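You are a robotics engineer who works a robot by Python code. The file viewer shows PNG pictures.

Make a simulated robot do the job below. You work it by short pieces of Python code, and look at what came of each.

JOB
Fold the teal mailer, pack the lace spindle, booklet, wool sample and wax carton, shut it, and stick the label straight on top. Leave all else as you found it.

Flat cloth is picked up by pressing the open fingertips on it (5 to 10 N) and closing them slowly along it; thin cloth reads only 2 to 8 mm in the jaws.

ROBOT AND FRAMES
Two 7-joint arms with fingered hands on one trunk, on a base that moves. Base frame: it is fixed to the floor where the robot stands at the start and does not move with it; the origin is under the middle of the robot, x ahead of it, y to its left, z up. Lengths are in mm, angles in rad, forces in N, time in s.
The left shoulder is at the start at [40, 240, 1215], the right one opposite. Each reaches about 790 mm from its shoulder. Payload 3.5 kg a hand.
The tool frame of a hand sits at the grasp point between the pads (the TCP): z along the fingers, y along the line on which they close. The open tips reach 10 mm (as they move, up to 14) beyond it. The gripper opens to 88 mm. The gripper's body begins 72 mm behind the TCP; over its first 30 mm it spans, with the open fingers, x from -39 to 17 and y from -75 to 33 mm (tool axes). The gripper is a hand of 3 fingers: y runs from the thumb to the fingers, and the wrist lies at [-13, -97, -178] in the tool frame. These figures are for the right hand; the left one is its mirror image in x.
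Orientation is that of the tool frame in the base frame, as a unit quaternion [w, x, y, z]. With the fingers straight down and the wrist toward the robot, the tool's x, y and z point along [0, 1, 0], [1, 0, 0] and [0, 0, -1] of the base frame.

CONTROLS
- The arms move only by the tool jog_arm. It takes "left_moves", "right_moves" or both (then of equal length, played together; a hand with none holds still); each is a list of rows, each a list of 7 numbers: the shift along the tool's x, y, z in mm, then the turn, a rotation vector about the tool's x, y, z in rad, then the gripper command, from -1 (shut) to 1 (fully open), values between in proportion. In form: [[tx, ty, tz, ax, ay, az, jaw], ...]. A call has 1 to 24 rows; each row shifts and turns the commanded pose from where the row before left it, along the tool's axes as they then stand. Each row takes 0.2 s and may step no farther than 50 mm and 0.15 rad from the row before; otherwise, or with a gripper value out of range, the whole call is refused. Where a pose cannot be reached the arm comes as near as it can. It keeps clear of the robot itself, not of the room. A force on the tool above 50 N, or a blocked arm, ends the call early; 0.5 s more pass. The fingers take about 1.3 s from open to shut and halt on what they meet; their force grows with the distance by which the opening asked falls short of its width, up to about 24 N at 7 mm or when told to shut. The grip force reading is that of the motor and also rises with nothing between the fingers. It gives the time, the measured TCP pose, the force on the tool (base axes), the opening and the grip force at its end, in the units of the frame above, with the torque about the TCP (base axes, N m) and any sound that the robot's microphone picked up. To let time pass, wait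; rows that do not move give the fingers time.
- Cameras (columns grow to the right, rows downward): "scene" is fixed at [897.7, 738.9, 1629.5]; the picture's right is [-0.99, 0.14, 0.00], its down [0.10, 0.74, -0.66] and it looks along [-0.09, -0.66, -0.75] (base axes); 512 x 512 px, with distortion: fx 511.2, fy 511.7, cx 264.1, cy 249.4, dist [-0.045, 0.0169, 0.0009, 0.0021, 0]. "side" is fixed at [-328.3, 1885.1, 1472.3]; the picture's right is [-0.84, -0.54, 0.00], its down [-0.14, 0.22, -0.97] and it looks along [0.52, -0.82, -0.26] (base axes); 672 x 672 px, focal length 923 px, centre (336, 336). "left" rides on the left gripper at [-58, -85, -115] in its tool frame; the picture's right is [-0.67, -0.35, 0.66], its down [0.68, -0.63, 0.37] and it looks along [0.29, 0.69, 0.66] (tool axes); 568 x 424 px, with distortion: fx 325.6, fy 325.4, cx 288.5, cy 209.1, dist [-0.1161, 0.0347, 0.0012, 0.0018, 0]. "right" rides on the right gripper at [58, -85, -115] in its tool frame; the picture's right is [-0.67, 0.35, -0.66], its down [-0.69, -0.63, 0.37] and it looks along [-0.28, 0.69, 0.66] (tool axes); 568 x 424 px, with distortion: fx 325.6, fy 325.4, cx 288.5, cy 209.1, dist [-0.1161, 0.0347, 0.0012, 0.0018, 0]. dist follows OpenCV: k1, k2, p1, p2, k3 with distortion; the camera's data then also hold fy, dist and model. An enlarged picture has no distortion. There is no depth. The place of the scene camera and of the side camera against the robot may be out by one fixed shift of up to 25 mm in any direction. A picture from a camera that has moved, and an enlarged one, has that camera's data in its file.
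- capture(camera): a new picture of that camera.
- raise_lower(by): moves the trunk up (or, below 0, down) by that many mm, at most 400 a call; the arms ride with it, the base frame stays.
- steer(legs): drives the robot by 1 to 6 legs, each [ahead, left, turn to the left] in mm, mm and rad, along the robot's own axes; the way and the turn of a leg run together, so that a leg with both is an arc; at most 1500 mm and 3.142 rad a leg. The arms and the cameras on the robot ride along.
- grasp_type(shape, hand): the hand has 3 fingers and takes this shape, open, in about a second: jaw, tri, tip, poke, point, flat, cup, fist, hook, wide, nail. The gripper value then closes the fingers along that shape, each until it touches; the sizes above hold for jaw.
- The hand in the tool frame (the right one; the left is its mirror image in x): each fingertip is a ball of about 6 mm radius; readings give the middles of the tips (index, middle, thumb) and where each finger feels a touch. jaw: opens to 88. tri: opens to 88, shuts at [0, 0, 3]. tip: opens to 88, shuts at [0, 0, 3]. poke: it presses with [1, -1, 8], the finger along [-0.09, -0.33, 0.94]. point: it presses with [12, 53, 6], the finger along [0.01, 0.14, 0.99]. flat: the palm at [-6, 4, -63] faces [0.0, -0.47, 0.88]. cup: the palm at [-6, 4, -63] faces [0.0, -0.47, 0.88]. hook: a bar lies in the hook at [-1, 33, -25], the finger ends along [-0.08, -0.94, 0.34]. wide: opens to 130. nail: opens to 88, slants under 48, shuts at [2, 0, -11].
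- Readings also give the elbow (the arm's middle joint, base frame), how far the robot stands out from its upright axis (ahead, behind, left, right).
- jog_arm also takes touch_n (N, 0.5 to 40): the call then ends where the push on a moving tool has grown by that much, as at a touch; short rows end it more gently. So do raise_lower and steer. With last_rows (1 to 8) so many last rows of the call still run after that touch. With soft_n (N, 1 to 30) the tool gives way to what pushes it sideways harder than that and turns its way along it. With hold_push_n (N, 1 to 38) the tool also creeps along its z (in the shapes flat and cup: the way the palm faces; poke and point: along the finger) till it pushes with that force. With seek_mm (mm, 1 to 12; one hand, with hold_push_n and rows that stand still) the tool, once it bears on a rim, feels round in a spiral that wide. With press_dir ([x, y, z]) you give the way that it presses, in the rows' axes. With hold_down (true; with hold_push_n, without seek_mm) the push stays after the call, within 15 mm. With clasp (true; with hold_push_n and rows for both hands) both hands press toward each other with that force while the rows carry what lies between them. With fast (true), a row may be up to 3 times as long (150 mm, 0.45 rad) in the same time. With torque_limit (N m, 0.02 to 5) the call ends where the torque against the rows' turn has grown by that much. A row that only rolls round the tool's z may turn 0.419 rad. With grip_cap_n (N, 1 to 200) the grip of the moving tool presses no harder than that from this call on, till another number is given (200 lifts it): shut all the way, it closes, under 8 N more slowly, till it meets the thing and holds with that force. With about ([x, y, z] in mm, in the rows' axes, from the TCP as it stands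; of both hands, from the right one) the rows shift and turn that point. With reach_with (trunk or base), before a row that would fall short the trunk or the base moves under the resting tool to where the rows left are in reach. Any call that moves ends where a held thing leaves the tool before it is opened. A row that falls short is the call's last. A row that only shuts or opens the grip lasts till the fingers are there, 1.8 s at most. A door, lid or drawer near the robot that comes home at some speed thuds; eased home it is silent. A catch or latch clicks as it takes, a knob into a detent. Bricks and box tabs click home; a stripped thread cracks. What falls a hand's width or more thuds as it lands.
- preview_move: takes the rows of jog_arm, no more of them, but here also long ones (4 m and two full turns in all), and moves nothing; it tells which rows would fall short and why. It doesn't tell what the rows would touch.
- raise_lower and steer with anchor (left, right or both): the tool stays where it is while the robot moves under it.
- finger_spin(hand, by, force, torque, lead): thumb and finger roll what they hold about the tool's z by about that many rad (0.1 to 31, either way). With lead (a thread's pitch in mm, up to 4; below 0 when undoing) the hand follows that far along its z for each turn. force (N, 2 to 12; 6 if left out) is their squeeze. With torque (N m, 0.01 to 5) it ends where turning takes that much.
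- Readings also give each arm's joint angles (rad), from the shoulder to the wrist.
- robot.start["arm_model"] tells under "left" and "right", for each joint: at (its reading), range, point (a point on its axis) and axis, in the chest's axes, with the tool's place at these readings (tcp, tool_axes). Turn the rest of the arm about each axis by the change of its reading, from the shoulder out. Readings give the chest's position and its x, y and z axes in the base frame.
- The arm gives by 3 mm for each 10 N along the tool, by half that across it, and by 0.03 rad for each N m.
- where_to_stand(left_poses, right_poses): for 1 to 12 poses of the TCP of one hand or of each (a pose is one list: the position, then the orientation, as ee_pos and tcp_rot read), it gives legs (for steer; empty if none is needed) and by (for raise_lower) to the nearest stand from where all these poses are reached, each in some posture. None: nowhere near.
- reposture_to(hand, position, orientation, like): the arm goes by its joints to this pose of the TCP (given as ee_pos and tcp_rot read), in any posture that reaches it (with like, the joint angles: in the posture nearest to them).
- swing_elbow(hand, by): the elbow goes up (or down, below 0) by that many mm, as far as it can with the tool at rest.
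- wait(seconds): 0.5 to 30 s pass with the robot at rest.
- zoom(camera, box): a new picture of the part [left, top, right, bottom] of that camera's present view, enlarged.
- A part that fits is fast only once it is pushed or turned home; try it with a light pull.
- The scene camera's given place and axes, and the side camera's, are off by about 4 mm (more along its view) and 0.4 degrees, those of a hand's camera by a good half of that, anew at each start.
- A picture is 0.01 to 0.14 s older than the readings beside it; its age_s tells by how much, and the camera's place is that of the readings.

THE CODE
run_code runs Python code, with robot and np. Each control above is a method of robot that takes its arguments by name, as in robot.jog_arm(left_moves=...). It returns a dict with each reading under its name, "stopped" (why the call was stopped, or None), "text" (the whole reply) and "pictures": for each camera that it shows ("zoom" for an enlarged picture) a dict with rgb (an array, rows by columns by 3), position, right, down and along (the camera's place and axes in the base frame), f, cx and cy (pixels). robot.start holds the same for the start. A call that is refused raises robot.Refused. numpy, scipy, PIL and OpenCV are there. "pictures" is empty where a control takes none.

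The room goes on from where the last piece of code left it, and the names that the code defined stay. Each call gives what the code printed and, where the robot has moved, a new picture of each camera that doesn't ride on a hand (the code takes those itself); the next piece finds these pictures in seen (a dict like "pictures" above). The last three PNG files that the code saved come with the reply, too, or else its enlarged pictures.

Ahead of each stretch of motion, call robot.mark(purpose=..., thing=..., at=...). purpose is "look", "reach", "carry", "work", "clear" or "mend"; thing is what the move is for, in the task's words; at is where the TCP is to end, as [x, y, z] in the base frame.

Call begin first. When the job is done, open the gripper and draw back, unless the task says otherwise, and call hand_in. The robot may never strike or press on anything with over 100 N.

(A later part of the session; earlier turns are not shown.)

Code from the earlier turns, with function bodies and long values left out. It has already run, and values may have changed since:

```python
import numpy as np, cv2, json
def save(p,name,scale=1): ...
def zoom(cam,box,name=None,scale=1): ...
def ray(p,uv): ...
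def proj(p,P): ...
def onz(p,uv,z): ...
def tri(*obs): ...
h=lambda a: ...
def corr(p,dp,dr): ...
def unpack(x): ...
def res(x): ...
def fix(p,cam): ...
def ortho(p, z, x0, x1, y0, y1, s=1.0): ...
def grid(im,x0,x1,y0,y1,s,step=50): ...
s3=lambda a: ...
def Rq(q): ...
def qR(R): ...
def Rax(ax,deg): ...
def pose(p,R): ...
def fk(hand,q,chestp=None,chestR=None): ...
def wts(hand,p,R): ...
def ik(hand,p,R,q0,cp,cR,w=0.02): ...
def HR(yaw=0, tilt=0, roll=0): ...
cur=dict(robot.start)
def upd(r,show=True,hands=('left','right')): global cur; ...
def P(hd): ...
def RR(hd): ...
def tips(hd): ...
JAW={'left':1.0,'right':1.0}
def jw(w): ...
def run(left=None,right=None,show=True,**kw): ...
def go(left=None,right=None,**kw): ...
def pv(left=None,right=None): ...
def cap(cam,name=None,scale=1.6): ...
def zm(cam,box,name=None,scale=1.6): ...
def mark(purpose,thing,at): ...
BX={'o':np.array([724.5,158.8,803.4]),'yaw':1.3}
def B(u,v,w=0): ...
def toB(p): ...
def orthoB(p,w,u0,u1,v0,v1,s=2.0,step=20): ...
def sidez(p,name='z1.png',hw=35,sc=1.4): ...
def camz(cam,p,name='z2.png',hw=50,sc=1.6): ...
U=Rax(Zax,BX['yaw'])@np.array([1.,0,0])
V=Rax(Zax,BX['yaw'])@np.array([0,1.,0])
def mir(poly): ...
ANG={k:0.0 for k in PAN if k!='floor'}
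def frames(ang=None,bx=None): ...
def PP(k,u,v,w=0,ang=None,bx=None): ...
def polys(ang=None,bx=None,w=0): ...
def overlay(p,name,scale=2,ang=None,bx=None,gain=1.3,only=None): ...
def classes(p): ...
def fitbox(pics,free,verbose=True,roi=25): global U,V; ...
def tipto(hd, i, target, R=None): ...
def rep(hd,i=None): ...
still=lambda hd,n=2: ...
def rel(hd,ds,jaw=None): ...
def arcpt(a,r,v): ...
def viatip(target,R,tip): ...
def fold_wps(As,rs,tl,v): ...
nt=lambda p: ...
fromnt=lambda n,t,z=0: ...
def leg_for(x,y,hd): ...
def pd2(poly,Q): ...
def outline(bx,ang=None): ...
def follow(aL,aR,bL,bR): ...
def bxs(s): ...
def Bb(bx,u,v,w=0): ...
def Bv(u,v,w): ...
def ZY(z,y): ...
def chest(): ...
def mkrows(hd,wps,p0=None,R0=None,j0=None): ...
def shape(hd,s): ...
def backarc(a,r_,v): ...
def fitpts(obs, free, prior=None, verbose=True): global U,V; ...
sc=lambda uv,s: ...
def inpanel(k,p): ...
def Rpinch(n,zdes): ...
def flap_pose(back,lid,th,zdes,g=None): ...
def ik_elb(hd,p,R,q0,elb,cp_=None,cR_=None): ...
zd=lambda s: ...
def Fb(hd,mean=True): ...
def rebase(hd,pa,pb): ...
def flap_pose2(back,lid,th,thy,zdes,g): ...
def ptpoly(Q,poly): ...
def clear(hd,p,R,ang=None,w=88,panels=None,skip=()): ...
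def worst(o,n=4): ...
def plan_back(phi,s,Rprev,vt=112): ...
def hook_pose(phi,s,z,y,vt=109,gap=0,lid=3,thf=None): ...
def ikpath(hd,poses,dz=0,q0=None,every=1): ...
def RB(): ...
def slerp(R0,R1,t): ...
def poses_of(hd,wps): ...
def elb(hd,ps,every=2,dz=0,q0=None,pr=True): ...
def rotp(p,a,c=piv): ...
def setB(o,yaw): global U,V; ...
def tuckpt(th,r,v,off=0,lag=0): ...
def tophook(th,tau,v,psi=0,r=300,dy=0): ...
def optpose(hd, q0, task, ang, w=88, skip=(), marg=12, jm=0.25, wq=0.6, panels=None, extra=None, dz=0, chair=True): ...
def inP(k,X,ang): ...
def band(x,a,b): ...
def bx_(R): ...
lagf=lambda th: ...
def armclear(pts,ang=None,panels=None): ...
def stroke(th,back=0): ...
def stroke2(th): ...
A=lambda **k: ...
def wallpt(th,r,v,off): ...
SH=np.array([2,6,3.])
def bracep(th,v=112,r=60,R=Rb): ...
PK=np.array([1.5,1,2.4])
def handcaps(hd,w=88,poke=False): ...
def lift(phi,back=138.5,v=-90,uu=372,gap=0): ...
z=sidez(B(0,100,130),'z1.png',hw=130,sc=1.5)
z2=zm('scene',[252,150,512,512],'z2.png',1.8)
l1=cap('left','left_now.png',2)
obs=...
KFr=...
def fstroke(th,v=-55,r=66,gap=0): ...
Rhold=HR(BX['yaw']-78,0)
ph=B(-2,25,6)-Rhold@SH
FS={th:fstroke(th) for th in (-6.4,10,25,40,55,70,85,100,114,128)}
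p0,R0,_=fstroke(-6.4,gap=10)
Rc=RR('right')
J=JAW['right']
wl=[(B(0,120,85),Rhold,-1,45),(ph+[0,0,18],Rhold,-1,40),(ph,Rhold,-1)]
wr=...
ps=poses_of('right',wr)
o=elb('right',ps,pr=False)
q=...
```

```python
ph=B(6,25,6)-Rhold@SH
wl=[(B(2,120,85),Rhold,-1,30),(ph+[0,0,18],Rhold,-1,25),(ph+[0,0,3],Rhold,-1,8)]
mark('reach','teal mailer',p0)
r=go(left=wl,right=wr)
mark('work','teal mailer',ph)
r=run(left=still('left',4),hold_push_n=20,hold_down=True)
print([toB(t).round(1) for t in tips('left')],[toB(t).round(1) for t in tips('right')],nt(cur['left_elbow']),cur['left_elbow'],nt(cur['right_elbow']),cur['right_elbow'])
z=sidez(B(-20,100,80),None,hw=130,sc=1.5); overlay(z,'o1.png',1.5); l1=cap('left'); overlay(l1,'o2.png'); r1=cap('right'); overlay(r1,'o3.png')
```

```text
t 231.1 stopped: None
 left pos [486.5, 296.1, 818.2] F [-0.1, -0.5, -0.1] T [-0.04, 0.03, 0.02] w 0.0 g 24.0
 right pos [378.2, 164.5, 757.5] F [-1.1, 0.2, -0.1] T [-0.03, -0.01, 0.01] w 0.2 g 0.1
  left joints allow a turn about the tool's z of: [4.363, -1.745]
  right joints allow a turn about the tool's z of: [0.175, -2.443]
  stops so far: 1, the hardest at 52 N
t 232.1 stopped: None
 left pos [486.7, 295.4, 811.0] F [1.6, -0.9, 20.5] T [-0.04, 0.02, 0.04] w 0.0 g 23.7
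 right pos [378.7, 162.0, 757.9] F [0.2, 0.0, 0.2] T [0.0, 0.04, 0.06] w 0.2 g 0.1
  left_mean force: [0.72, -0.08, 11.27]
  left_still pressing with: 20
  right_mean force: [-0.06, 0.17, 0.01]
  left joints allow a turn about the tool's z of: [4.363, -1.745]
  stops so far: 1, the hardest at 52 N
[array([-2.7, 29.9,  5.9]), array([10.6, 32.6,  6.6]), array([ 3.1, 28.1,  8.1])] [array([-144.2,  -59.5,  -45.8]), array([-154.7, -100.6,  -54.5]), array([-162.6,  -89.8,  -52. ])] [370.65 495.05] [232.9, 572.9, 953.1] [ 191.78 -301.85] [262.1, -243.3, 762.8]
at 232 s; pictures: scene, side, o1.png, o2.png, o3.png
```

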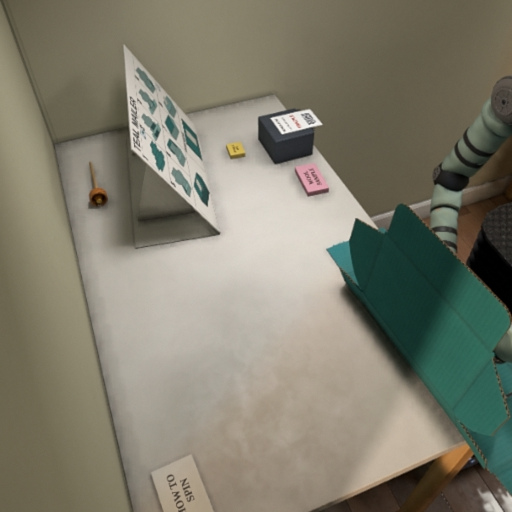

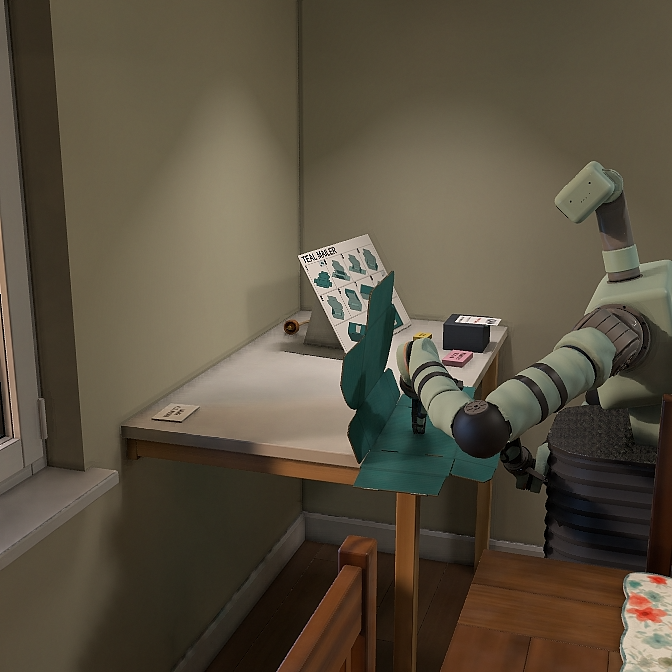

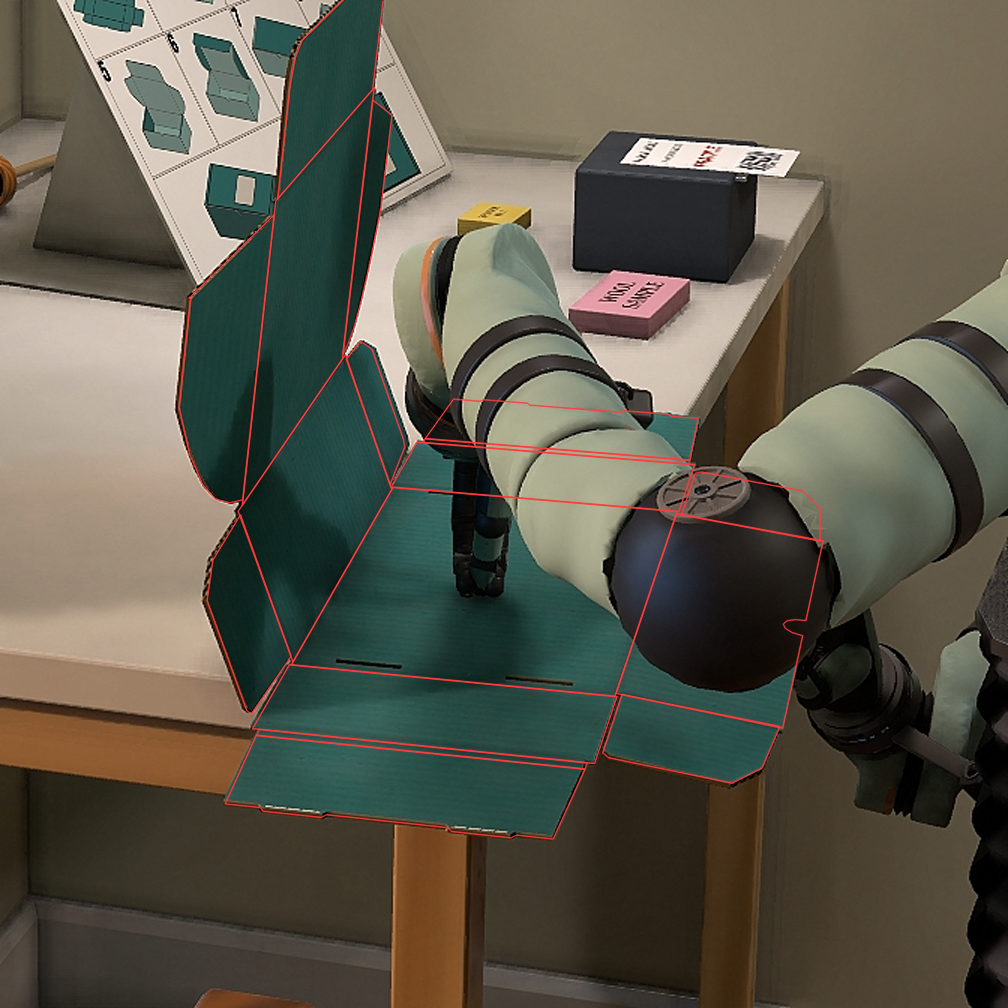

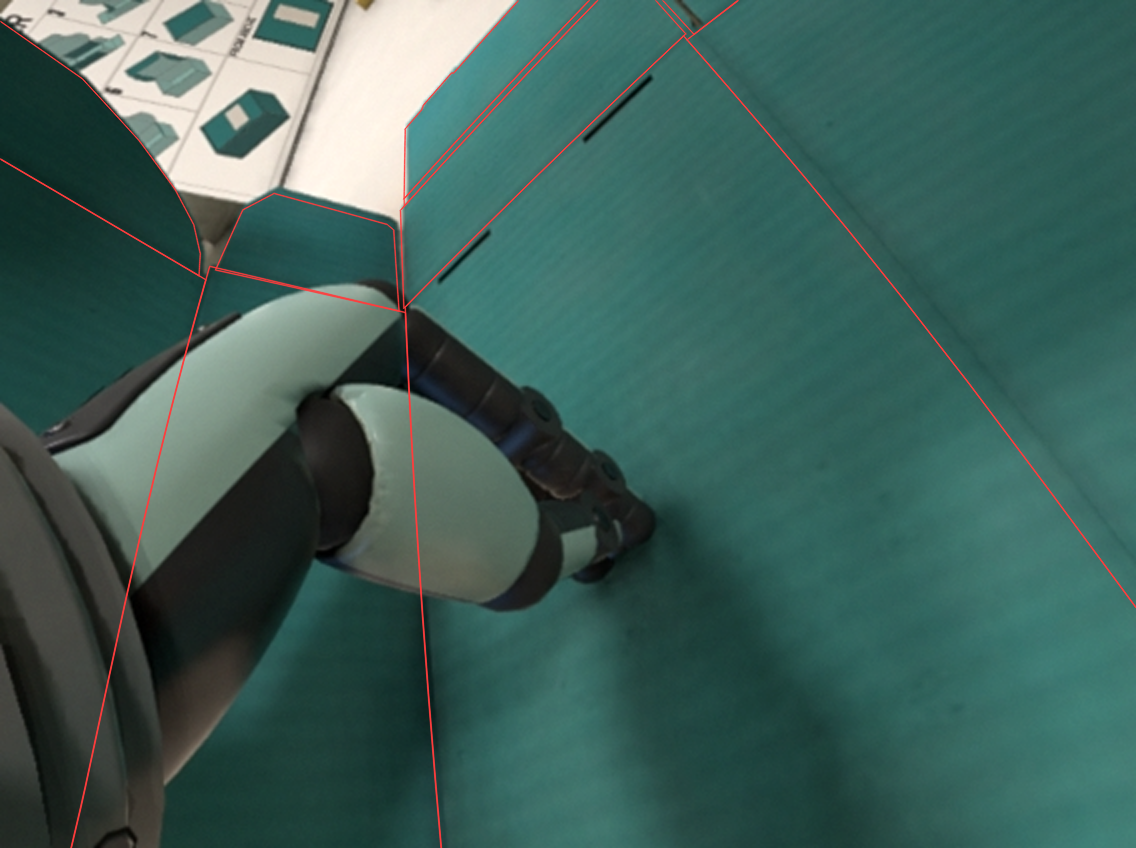

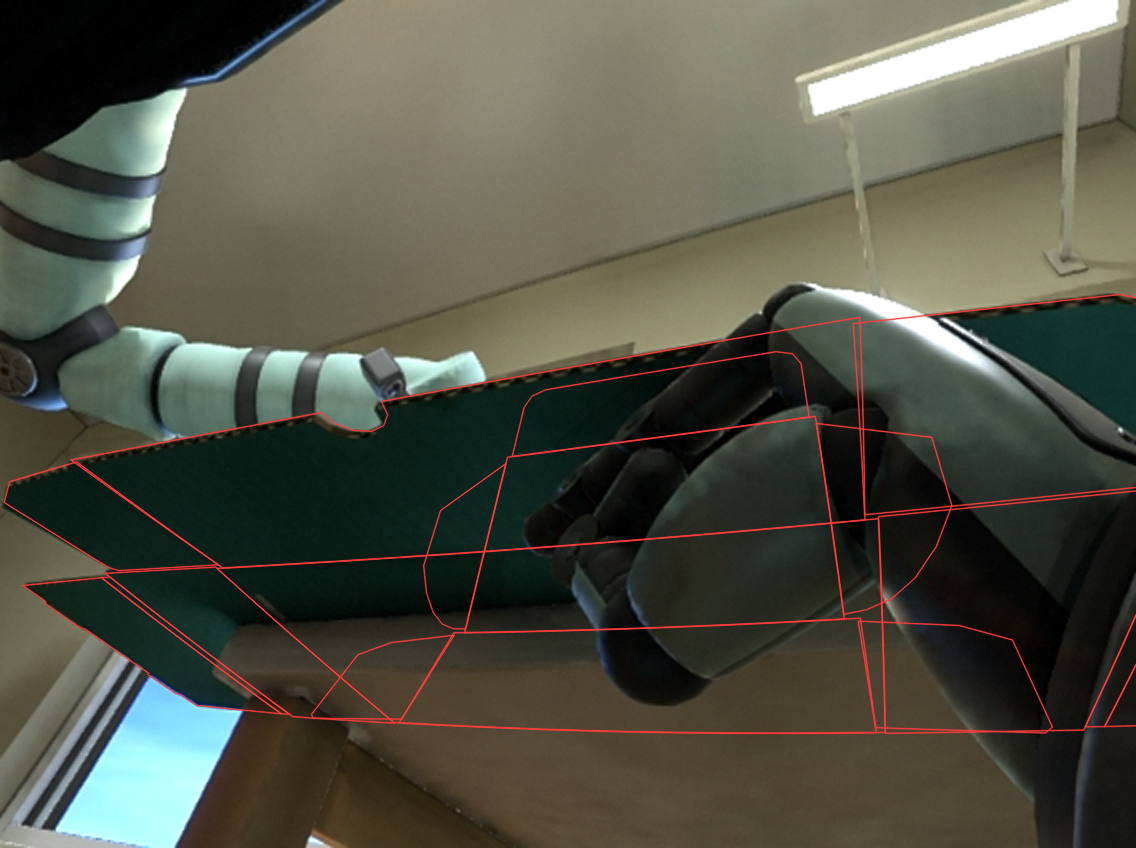

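```python
mark('work','teal mailer',FS[128][0])
r=go(right=[(p,R,J,22) for p,R,a in list(FS.values())[:-1]])
r=go(right=[(FS[128][0],FS[128][1],J,6)],touch_n=5)
ANG['front']=127
z=sidez(B(-20,100,80),None,hw=130,sc=1.5); overlay(z,'o1.png',1.5); l1=cap('left'); overlay(l1,'o2.png'); r1=cap('right'); overlay(r1,'o3.png')
print(inP('front',tips('right')[0],ANG))
```

```text
t 234.7 stopped: None
 left pos [486.7, 295.4, 811.0] F [1.7, -1.4, 19.6] T [-0.09, 0.02, 0.02] w 0.0 g 24.3
 right pos [452.5, 194.2, 864.5] F [-3.7, -1.2, 0.4] T [-0.02, 0.02, 0.01] w 0.2 g 0.0
  left_still pressing with: 20
  right_touch: [[-2.1, 0.7, 6.1], None, None]
  right joints allow a turn about the tool's z of: [0.524, -3.142]
  stops so far: 1, the hardest at 52 N
t 235.7 stopped: None
 left pos [486.7, 295.4, 811.0] F [1.9, -2.3, 19.1] T [-0.11, 0.03, -0.02] w 0.0 g 24.4
 right pos [468.7, 196.6, 862.2] F [-3.0, 0.3, 1.7] T [-0.03, -0.03, 0.02] w 0.2 g 0.0
  left_still pressing with: 20
  right_touch: [[-2.5, 5.7, 7.9], None, None]
  right joints allow a turn about the tool's z of: [0.524, -3.142]
  stops so far: 1, the hardest at 52 N
[-151.87  -54.77   -9.58]
at 236 s; pictures: scene, side, o1.png, o2.png, o3.png
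```

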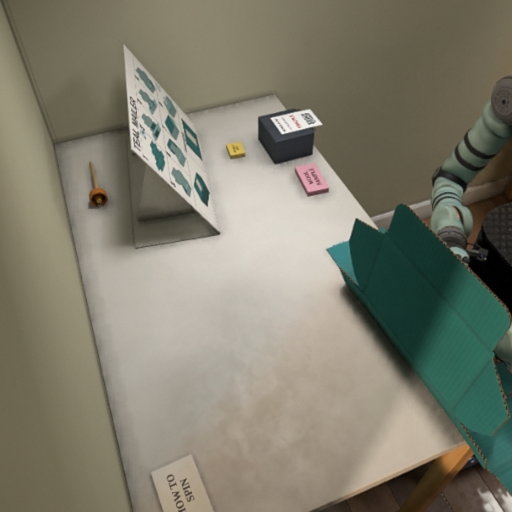

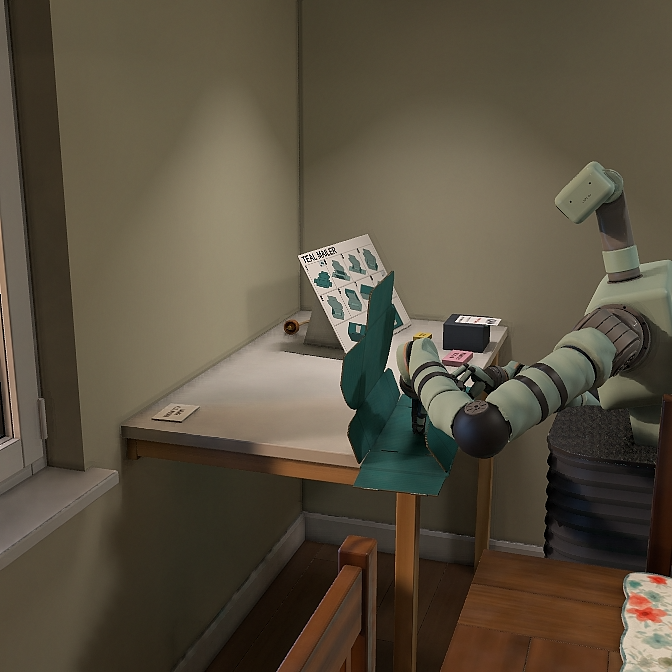

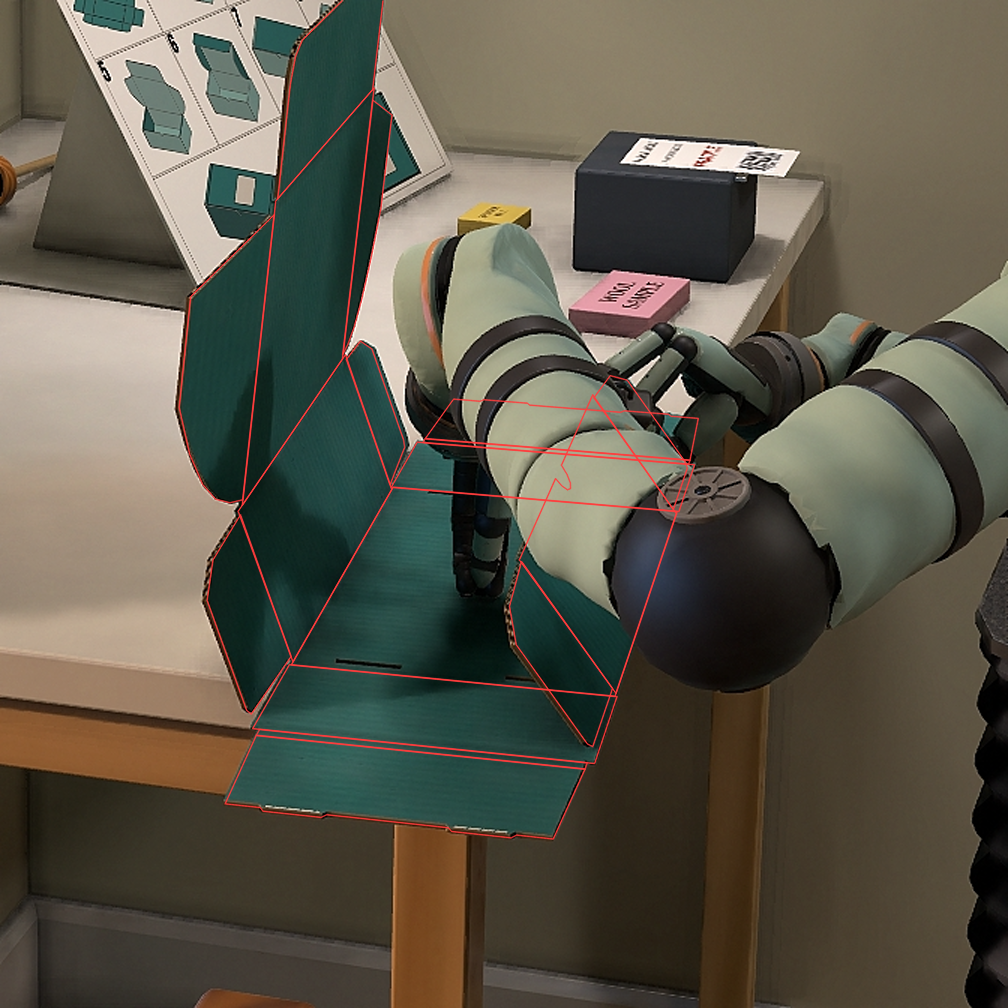

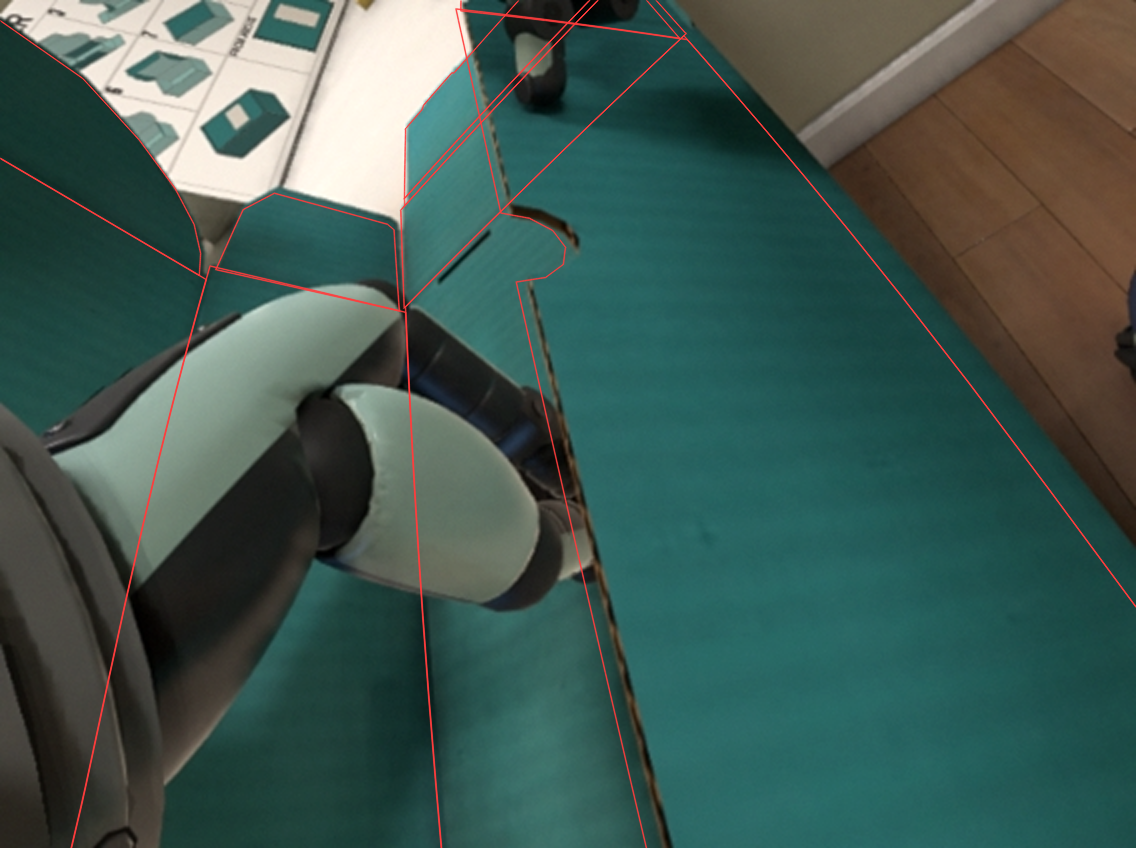

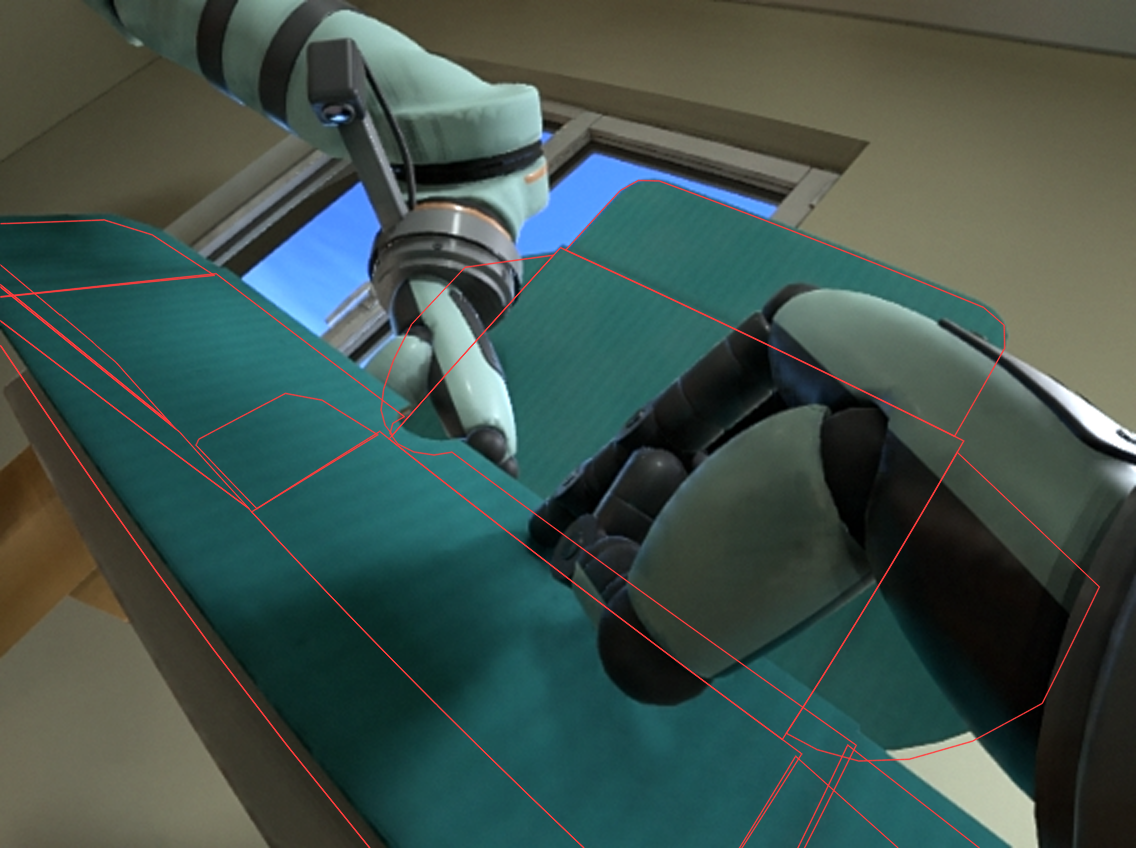

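```python
Re0=ZY(RB()@[.62,.55,-.56],RB()@[.35,.45,.8])
pe=B(-122,-186,58)-Re0@PK
wr=[(FS[114][0],FS[128][1],J,-1),(FS[100][0],FS[128][1],J,-1),(FS[85][0]-V*8,FS[128][1],J,-2),(FS[70][0]-V*40+[0,0,6],FS[128][1],J,-2),(pe,Re0,J,35)]
for p,R,j in poses_of('right',wr): print(toB(p).round(),worst(clear('right',p,R,A(front=85)),2))
r=pv(right=wr); assert 'every row' in r['text']
mark('reach','teal mailer',pe)
r=go(right=wr)
ANG['front']=90
z=sidez(B(-20,100,80),None,hw=130,sc=1.5); overlay(z,'o1.png',1.5); l1=cap('left'); overlay(l1,'o2.png'); r1=cap('right'); overlay(r1,'o3.png')
```

```text
[-62. -58.  62.] [('t2/front', -8.1), ('t3/front', -7.4)]
[-78. -58.  65.] [('i2/front', -7.7), ('i3/front', -6.7)]
[-87. -62.  64.] [('i3/front', -7.1), ('m2/front', -3.5)]
[-95. -66.  63.] [('i3/front', 0.0), ('m2/front', 5.0)]
[-104.  -82.   63.] [('i3/front', 8.1), ('m2/front', 13.0)]
[-112.  -98.   63.] [('i3/front', 16.2), ('m2/front', 21.1)]
[-115. -128.   62.] [('i3/front', 20.0), ('i3/efR', 21.5)]
[-119. -159.   60.] [('i3/efR', 23.8), ('m2/efR', 29.1)]
[-123. -189.   59.] [('i3/efR', 27.7), ('m2/efR', 34.7)]
9 rows: right hand would fall short: row 8, 9 (row 8: joint 4 at its end (1 is at the shoulder); short by 7.0 mm and 0.017 rad; the last pose is in reach with the trunk moved by 50.0 mm; with reach_with the robot looks for a place from which the rows are in reach)
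right fingertips at the last pose, as now bent (base frame): [[439.0, 55.0, 859.0], [429.0, 18.0, 880.0], [421.0, 27.0, 876.0]]
Traceback (most recent call last):
  File "code100", line 5, in <module>
    r=pv(right=wr); assert 'every row' in r['text']
                           ^^^^^^^^^^^^^^^^^^^^^^^^
AssertionError
at 236 s; pictures: scene, side
```

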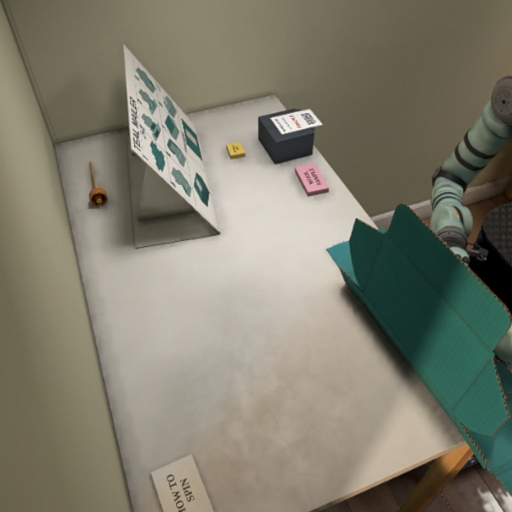

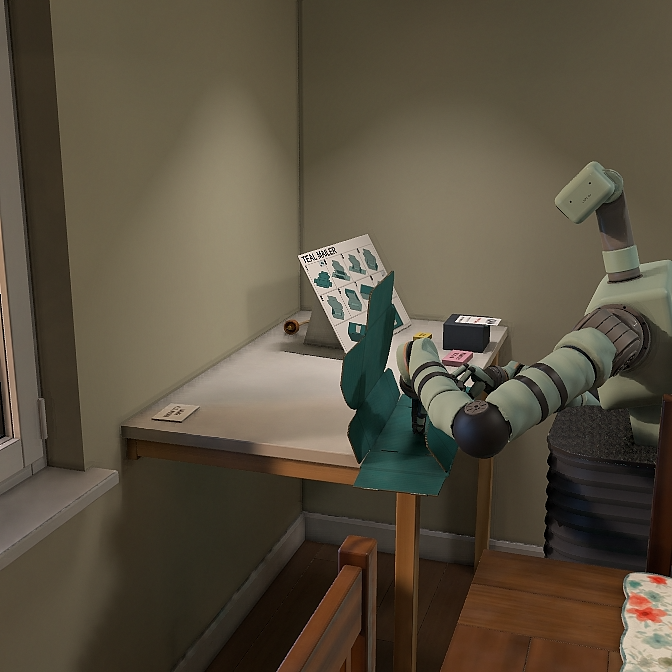

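```python
Re0=ZY(RB()@[.48,.8,-.35],RB()@[.1,.35,.93])
pe=B(-116,-186,55)-Re0@PK
wr=[(FS[114][0],FS[128][1],J,-1),(FS[100][0],FS[128][1],J,-1),(FS[85][0]-V*8,slerp(FS[128][1],Re0,0.3),J,-2),(FS[70][0]-V*40+[0,0,3],slerp(FS[128][1],Re0,0.6),J,-2),(pe,Re0,J,35)]
print(worst(clear('right',pe,Re0,A(front=80)),3))
r=pv(right=wr); assert 'every row' in r['text']
mark('reach','teal mailer',pe)
r=go(right=wr)
ANG['front']=90
z=sidez(B(-20,100,80),None,hw=130,sc=1.5); overlay(z,'o1.png',1.5); l1=cap('left'); overlay(l1,'o2.png'); r1=cap('right'); overlay(r1,'o3.png')
```

```text
[('i3/efR', 16.7), ('m2/efR', 17.4), ('m3/efR', 18.4)]
9 rows: every row is in reach
right fingertips at the last pose, as now bent (base frame): [[445.0, 56.0, 856.0], [445.0, 14.0, 867.0], [435.0, 21.0, 866.0]]
t 238.7 stopped: None
 left pos [486.8, 293.2, 811.5] F [-0.2, 0.6, 19.9] T [-0.06, 0.05, -0.01] w 0.0 g 23.9
 right pos [447.0, 51.0, 855.8] F [0.5, 0.1, -0.3] T [0.0, -0.01, 0.03] w 0.2 g 0.1
  left_still pressing with: 20
  right joints allow a turn about the tool's z of: [1.047, -2.443]
  stops so far: 1, the hardest at 52 N
at 239 s; pictures: scene, side, o1.png, o2.png, o3.png
```

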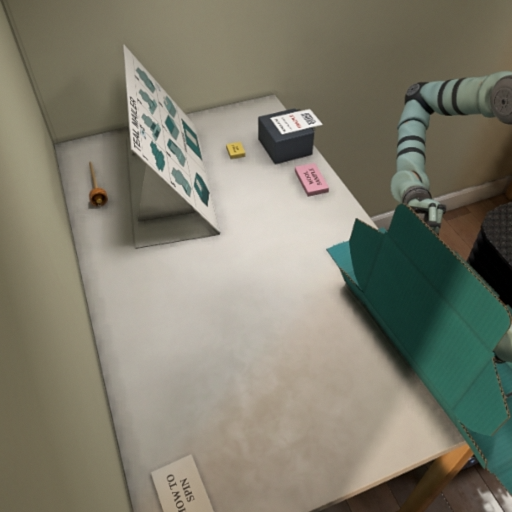

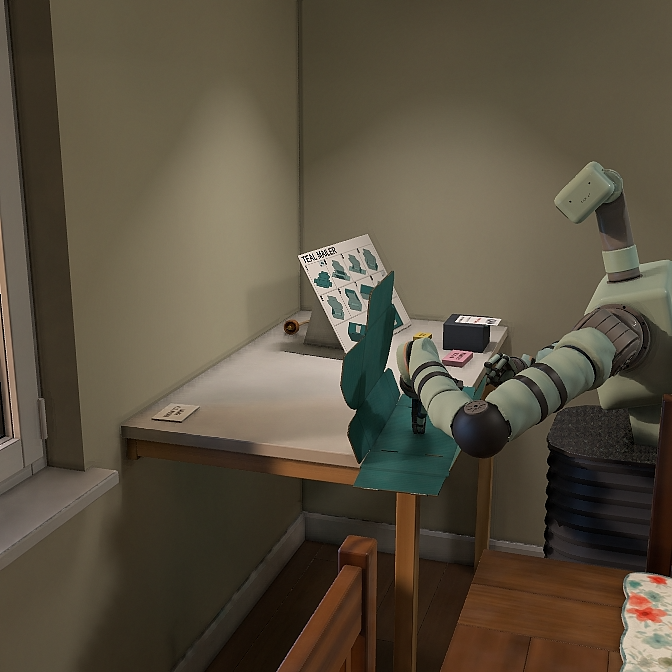

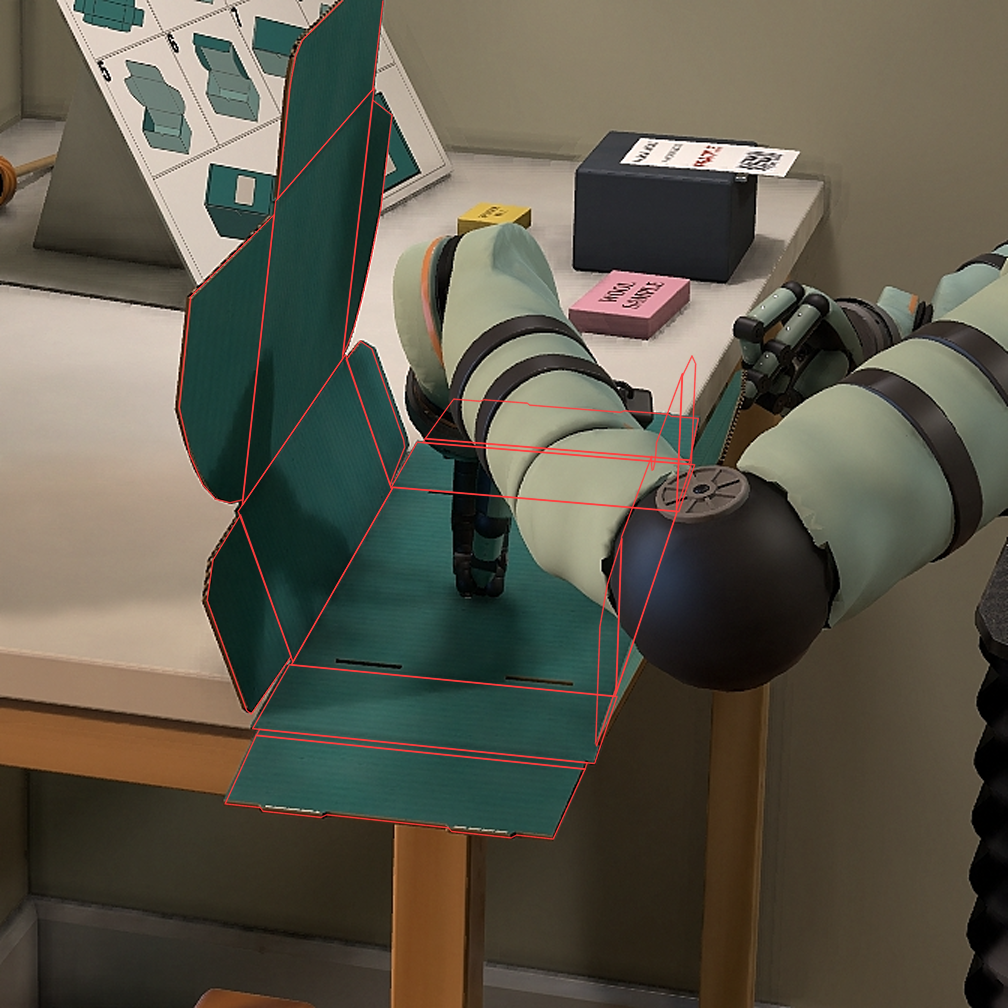

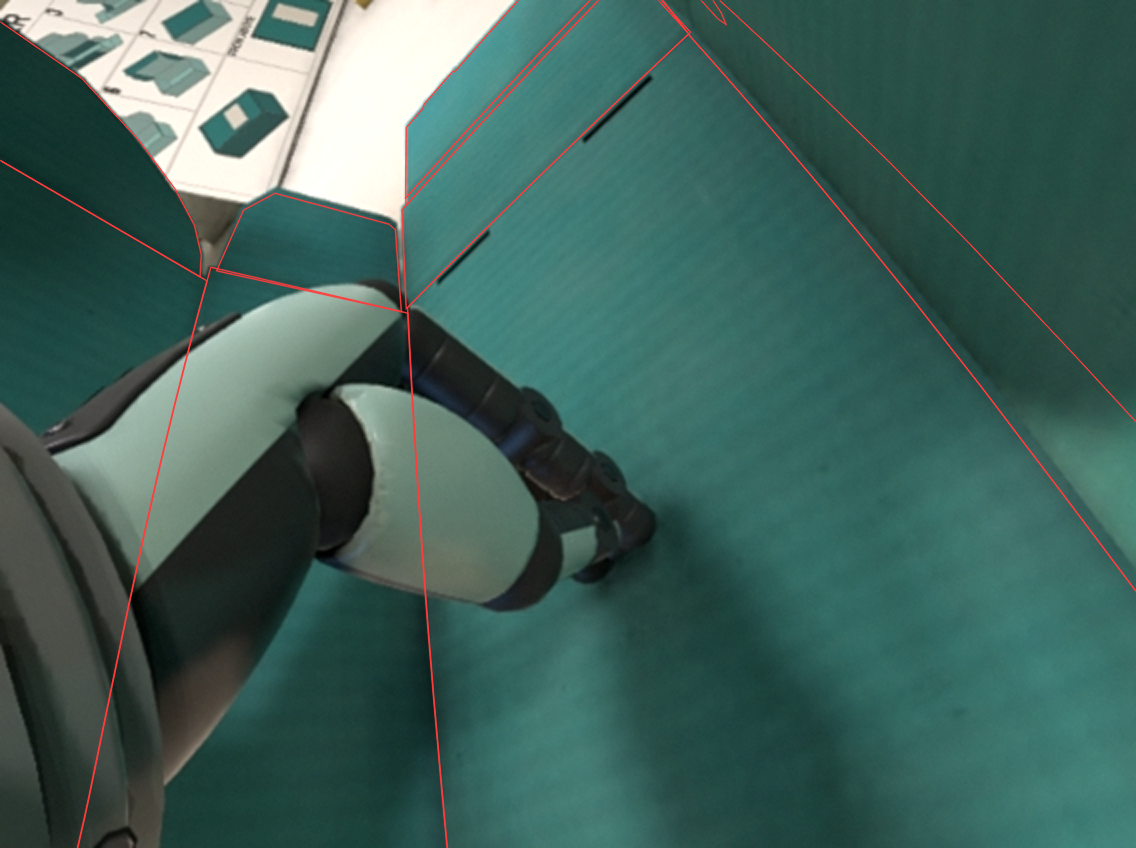

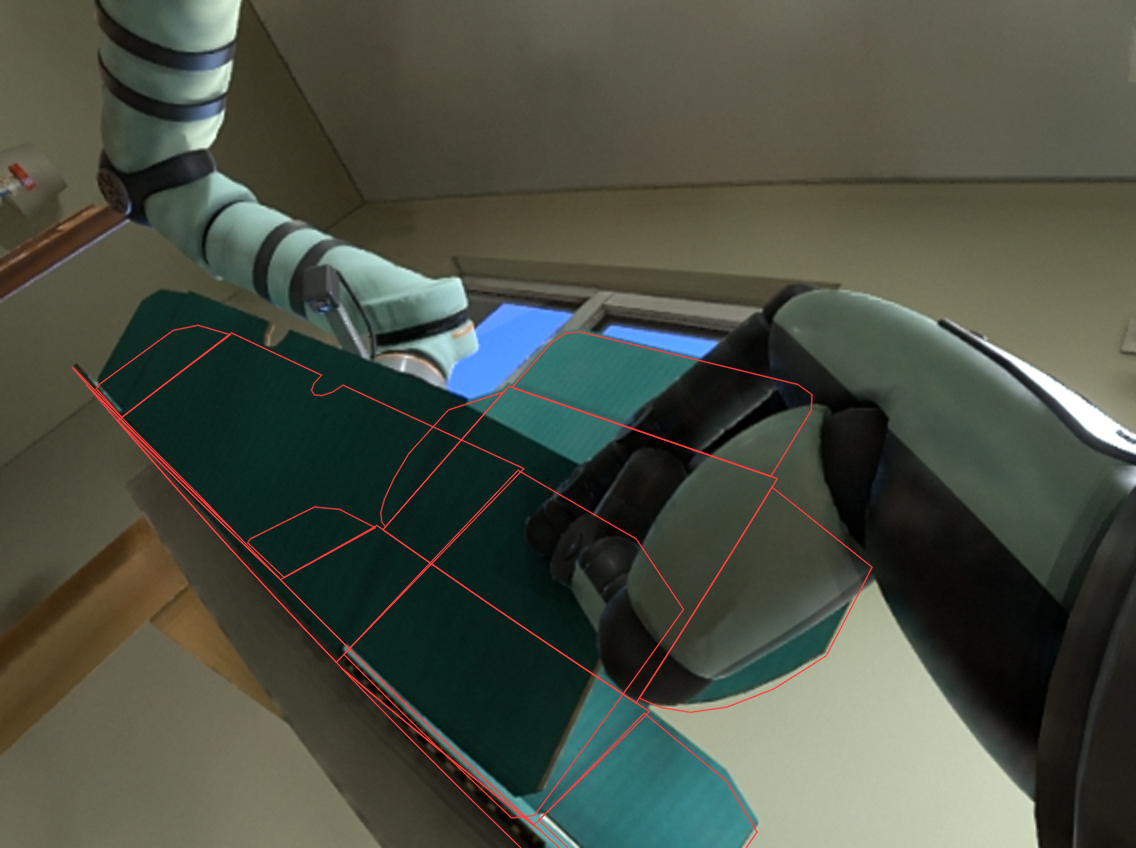

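```python
ANG['front']=70
fitpts([(r1,sc((163,290),2),'efL',(-158.5,188,-1.5)),(r1,sc((266,320),2),'front',(-164,11,-1.5)),(r1,sc((290,330),2),'front',(-164,-11,-1.5))],['front'])
print(worst(clear('right',P('right'),RR('right')),2))
KFr=np.array([(65,.5,.8,-.33,.1,.33,.93),(100,.58,.72,-.38,.2,.33,.92),(130,.55,.65,-.52,.3,.42,.85),(150,.45,.62,-.64,.35,.52,.78)])
FS2={th:fstroke(th,v=-108,r=68) for th in (70,90,110,126,136,148)}
Rl2=Rax(V,12)@RR('left'); tipc=P('left')+RR('left')@np.array([2,2,4.]); pl2=tipc-Rl2@np.array([2,2,4.])+[0,0,1]
print(bx_(Rl2)[:,2])
q=np.array(cur['right_joint angles'])
for th,(p,R,a) in FS2.items():
    q,e,ea,pts=ik('right',p,R,q,*chest(),0.005)
    print(th,toB(p).round(),round(e,1),q.round(2),worst(clear('right',p,R,a),3),worst(armclear(pts,a),1),worst(clear('left',pl2,Rl2,a,0,panels=['front','efL']),2))
q,e,ea,pts=ik('left',pl2,Rl2,np.array(cur['left_joint angles']),*chest(),0.005)
print(worst(clear('left',pl2,Rl2,None,0,panels=['back','lid','flL','tuck']),3),worst(armclear(pts),3))
for th in (85,95,100,105,110,115):
    for lam in range(25,-60,-1):
        a=A(back=th,lid=lam); c=clear('left',pl2,Rl2,a,0,panels=['lid','flL','tuck']); c.update(armclear(pts,a,['lid','flL','tuck']))
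        if min(c.values())>0: break
    print(th,lam,worst(c,2),worst(clear('left',pl2,Rl2,a,0,panels=['back']),1))
pv(right=[(FS2[70][0]-U*6,FS2[70][1],J)]+[(p,R,J) for p,R,a in list(FS2.values())[1:]]);
```

```text
fit [494.58 266.59 803.4 ] 18.52 {'front': np.float64(64.8), 'back': np.float64(70.0), 'lid': np.float64(25.6), 'ebL': np.float64(-3.2), 'flL': np.float64(-17.6), 'ebR': np.float64(-4.1)} res [3.8 3.6 2.9]
[('i3/efR', -1.4), ('m2/efR', 0.4)]
[-0.2   0.   -0.98]
70 [-115. -111.   59.] 0.0 [ 0.33  0.82 -0.8   2.29  0.32  0.23  0.07] [('m2/front', 0.1), ('m2/efR', 0.8), ('m3/front', 2.8)] [('wrist/efR', 34.4)] [('cam/front', 64.0), ('cam/efL', 71.6)]
90 [ -89. -111.   67.] 0.0 [ 0.33  0.73 -0.72  2.3   0.37  0.07  0.11] [('i3/front', 0.1), ('m2/front', 4.2), ('m2/efR', 4.3)] [('wrist/efR', 38.0)] [('cam/front', 42.4), ('cam/efL', 52.7)]
110 [ -66. -111.   65.] 0.0 [ 0.36  0.68 -0.67  2.29  0.42 -0.08  0.17] [('i3/front', 0.1), ('m2/front', 8.9), ('m2/efR', 8.9)] [('wrist/efR', 38.5)] [('cam/front', 38.1), ('t1/front', 48.1)]
126 [ -48. -111.   58.] 0.0 [ 0.41  0.67 -0.66  2.27  0.47 -0.21  0.23] [('i3/front', 0.1), ('m2/front', 12.0), ('m2/efR', 12.1)] [('wrist/efR', 36.2)] [('t1/front', 26.6), ('t2/front', 31.3)]
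136 [ -38. -111.   52.] 0.0 [ 0.48  0.7  -0.68  2.25  0.53 -0.28  0.27] [('i3/front', 0.1), ('m2/front', 13.6), ('m2/efR', 13.8)] [('wrist/efR', 33.7)] [('t1/front', 14.4), ('t2/front', 18.4)]
148 [ -28. -111.   42.] 0.0 [ 0.58  0.76 -0.73  2.21  0.62 -0.32  0.31] [('i3/front', 0.1), ('m2/front', 15.3), ('m2/efR', 15.6)] [('wrist/efR', 31.2)] [('t1/front', 6.0), ('t2/front', 6.3)]
[('ring/lid', 20.6), ('ring/flL', 20.7), ('ring/tuck', 33.8)] [('wrist/lid', 19.0), ('wrist/flL', 19.0), ('fore/lid', 22.0)]
85 9 [('wrist/lid', 1.2), ('wrist/flL', 1.3)] [('p2/back', 33.1)]
95 -9 [('wrist/lid', 0.3), ('wrist/flL', 1.2)] [('p2/back', 18.6)]
100 -22 [('wrist/lid', 0.7), ('ring/lid', 4.1)] [('p2/back', 11.5)]
105 -34 [('wrist/lid', 0.3), ('p2/lid', 4.7)] [('p2/back', 4.7)]
110 -59 [('p2/lid', -1.3), ('m1/lid', 6.8)] [('p2/back', -1.3)]
115 -59 [('p2/lid', -5.5), ('m1/lid', -0.3)] [('p2/back', -4.8)]
8 rows: every row is in reach
right fingertips at the last pose, as now bent (base frame): [[501.0, 156.0, 844.0], [499.0, 121.0, 868.0], [489.0, 129.0, 865.0]]
at 239 s; pictures: scene, side
```

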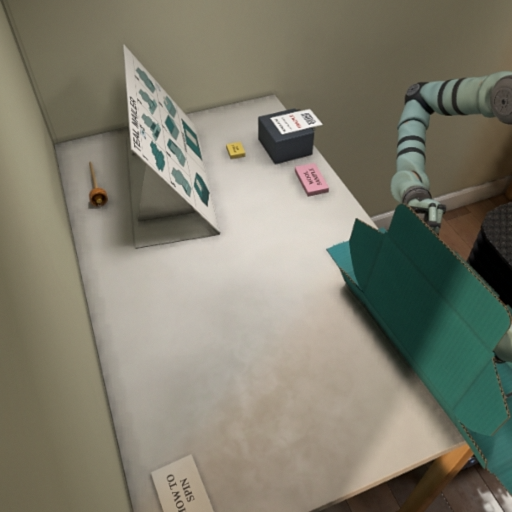

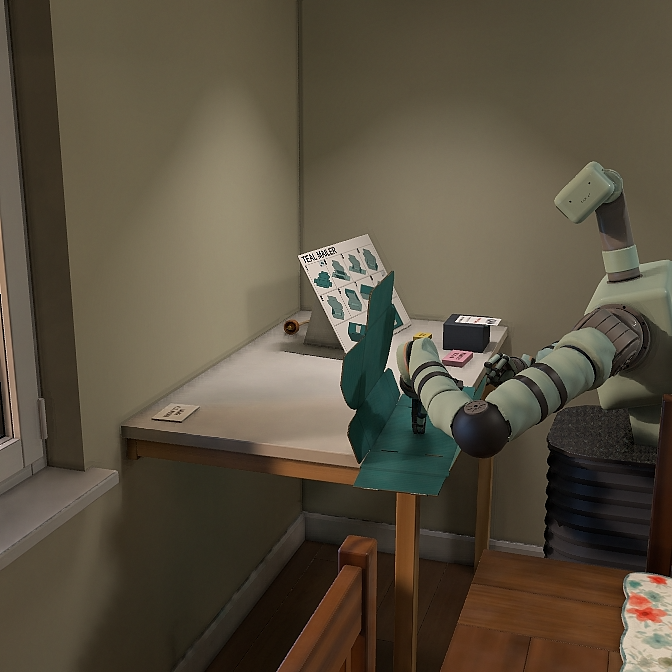

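```python
mark('work','teal mailer',FS2[148][0])
r=run(left=mkrows('left',[(pl2,Rl2,-1,-3)])+still('left',1),hold_push_n=22,hold_down=True)
p66=fstroke(64,v=-112,r=66,gap=2)
r=go(right=[(p66[0],p66[1],J,40)]+[(FS2[t][0],FS2[t][1],J,25) for t in (90,110,126)])
r=go(right=[(FS2[136][0],FS2[136][1],J,5),(FS2[148][0],FS2[148][1],J,5)],touch_n=8)
x=toB(tips('right')[0]); d=x[[0,2]]-[-81.5,-1.5]; print(x,180-np.degrees(np.arctan2(d[1],d[0]))+np.degrees(np.arcsin(7.5/np.hypot(*d))))
ANG['front']=147
z=sidez(B(-20,100,80),None,hw=130,sc=1.5); overlay(z,'o1.png',1.5); r1=cap('right'); overlay(r1,'o3.png')
```

```text
t 240.1 stopped: None
 left pos [488.6, 293.2, 811.0] F [1.6, -1.2, 21.8] T [0.1, -0.09, -0.07] w 0.0 g 24.0
 right pos [446.8, 50.6, 855.8] F [0.1, 0.2, -0.1] T [0.01, -0.01, -0.01] w 0.2 g 0.0
  left_still pressing with: 22
  left_touch: [None, [7.2, -1.5, 4.6], None]
  left joints allow a turn about the tool's z of: [1.222, -1.92]
  stops so far: 1, the hardest at 52 N
t 241.8 stopped: None
 left pos [488.6, 293.3, 811.0] F [3.2, -1.6, 22.6] T [0.11, -0.11, -0.04] w 0.0 g 23.9
 right pos [483.5, 148.5, 862.4] F [-2.8, -0.6, 1.7] T [0.0, 0.02, 0.0] w 0.2 g 0.0
  left_still pressing with: 22
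  left_touch: [None, [7.9, -2.6, 3.9], None]
  right_touch: [[-2.7, 1.6, 7.0], None, None]
  right joints allow a turn about the tool's z of: [0.698, -3.142]
  stops so far: 1, the hardest at 52 N
t 243.6 stopped: stopped in row 6 (right hand): the force on the tool changed by as much as was asked; the commanded pose now lies on the row's line, as far along as the tool got
 left pos [489.3, 294.6, 811.7] F [4.0, 0.7, 22.4] T [0.07, -0.07, 0.02] w 0.0 g 24.1
 right pos [497.4, 149.4, 854.3] F [-2.1, -2.3, 4.1] T [0.05, 0.0, 0.02] w 0.2 g 0.0
  left_still pressing with: 22
  right_touch: [[-3.1, 4.7, 9.5], None, None]
  right joints allow a turn about the tool's z of: [0.873, -3.142]
  stops so far: 1, the hardest at 52 N
  stopped in row 6 (right hand): the force on the tool changed by as much as was asked; the commanded pose now lies on the row's line, as far along as the tool got
[ -33.19 -107.82   51.09] 138.60212694370992
at 244 s; pictures: scene, side, o1.png, o3.png
```

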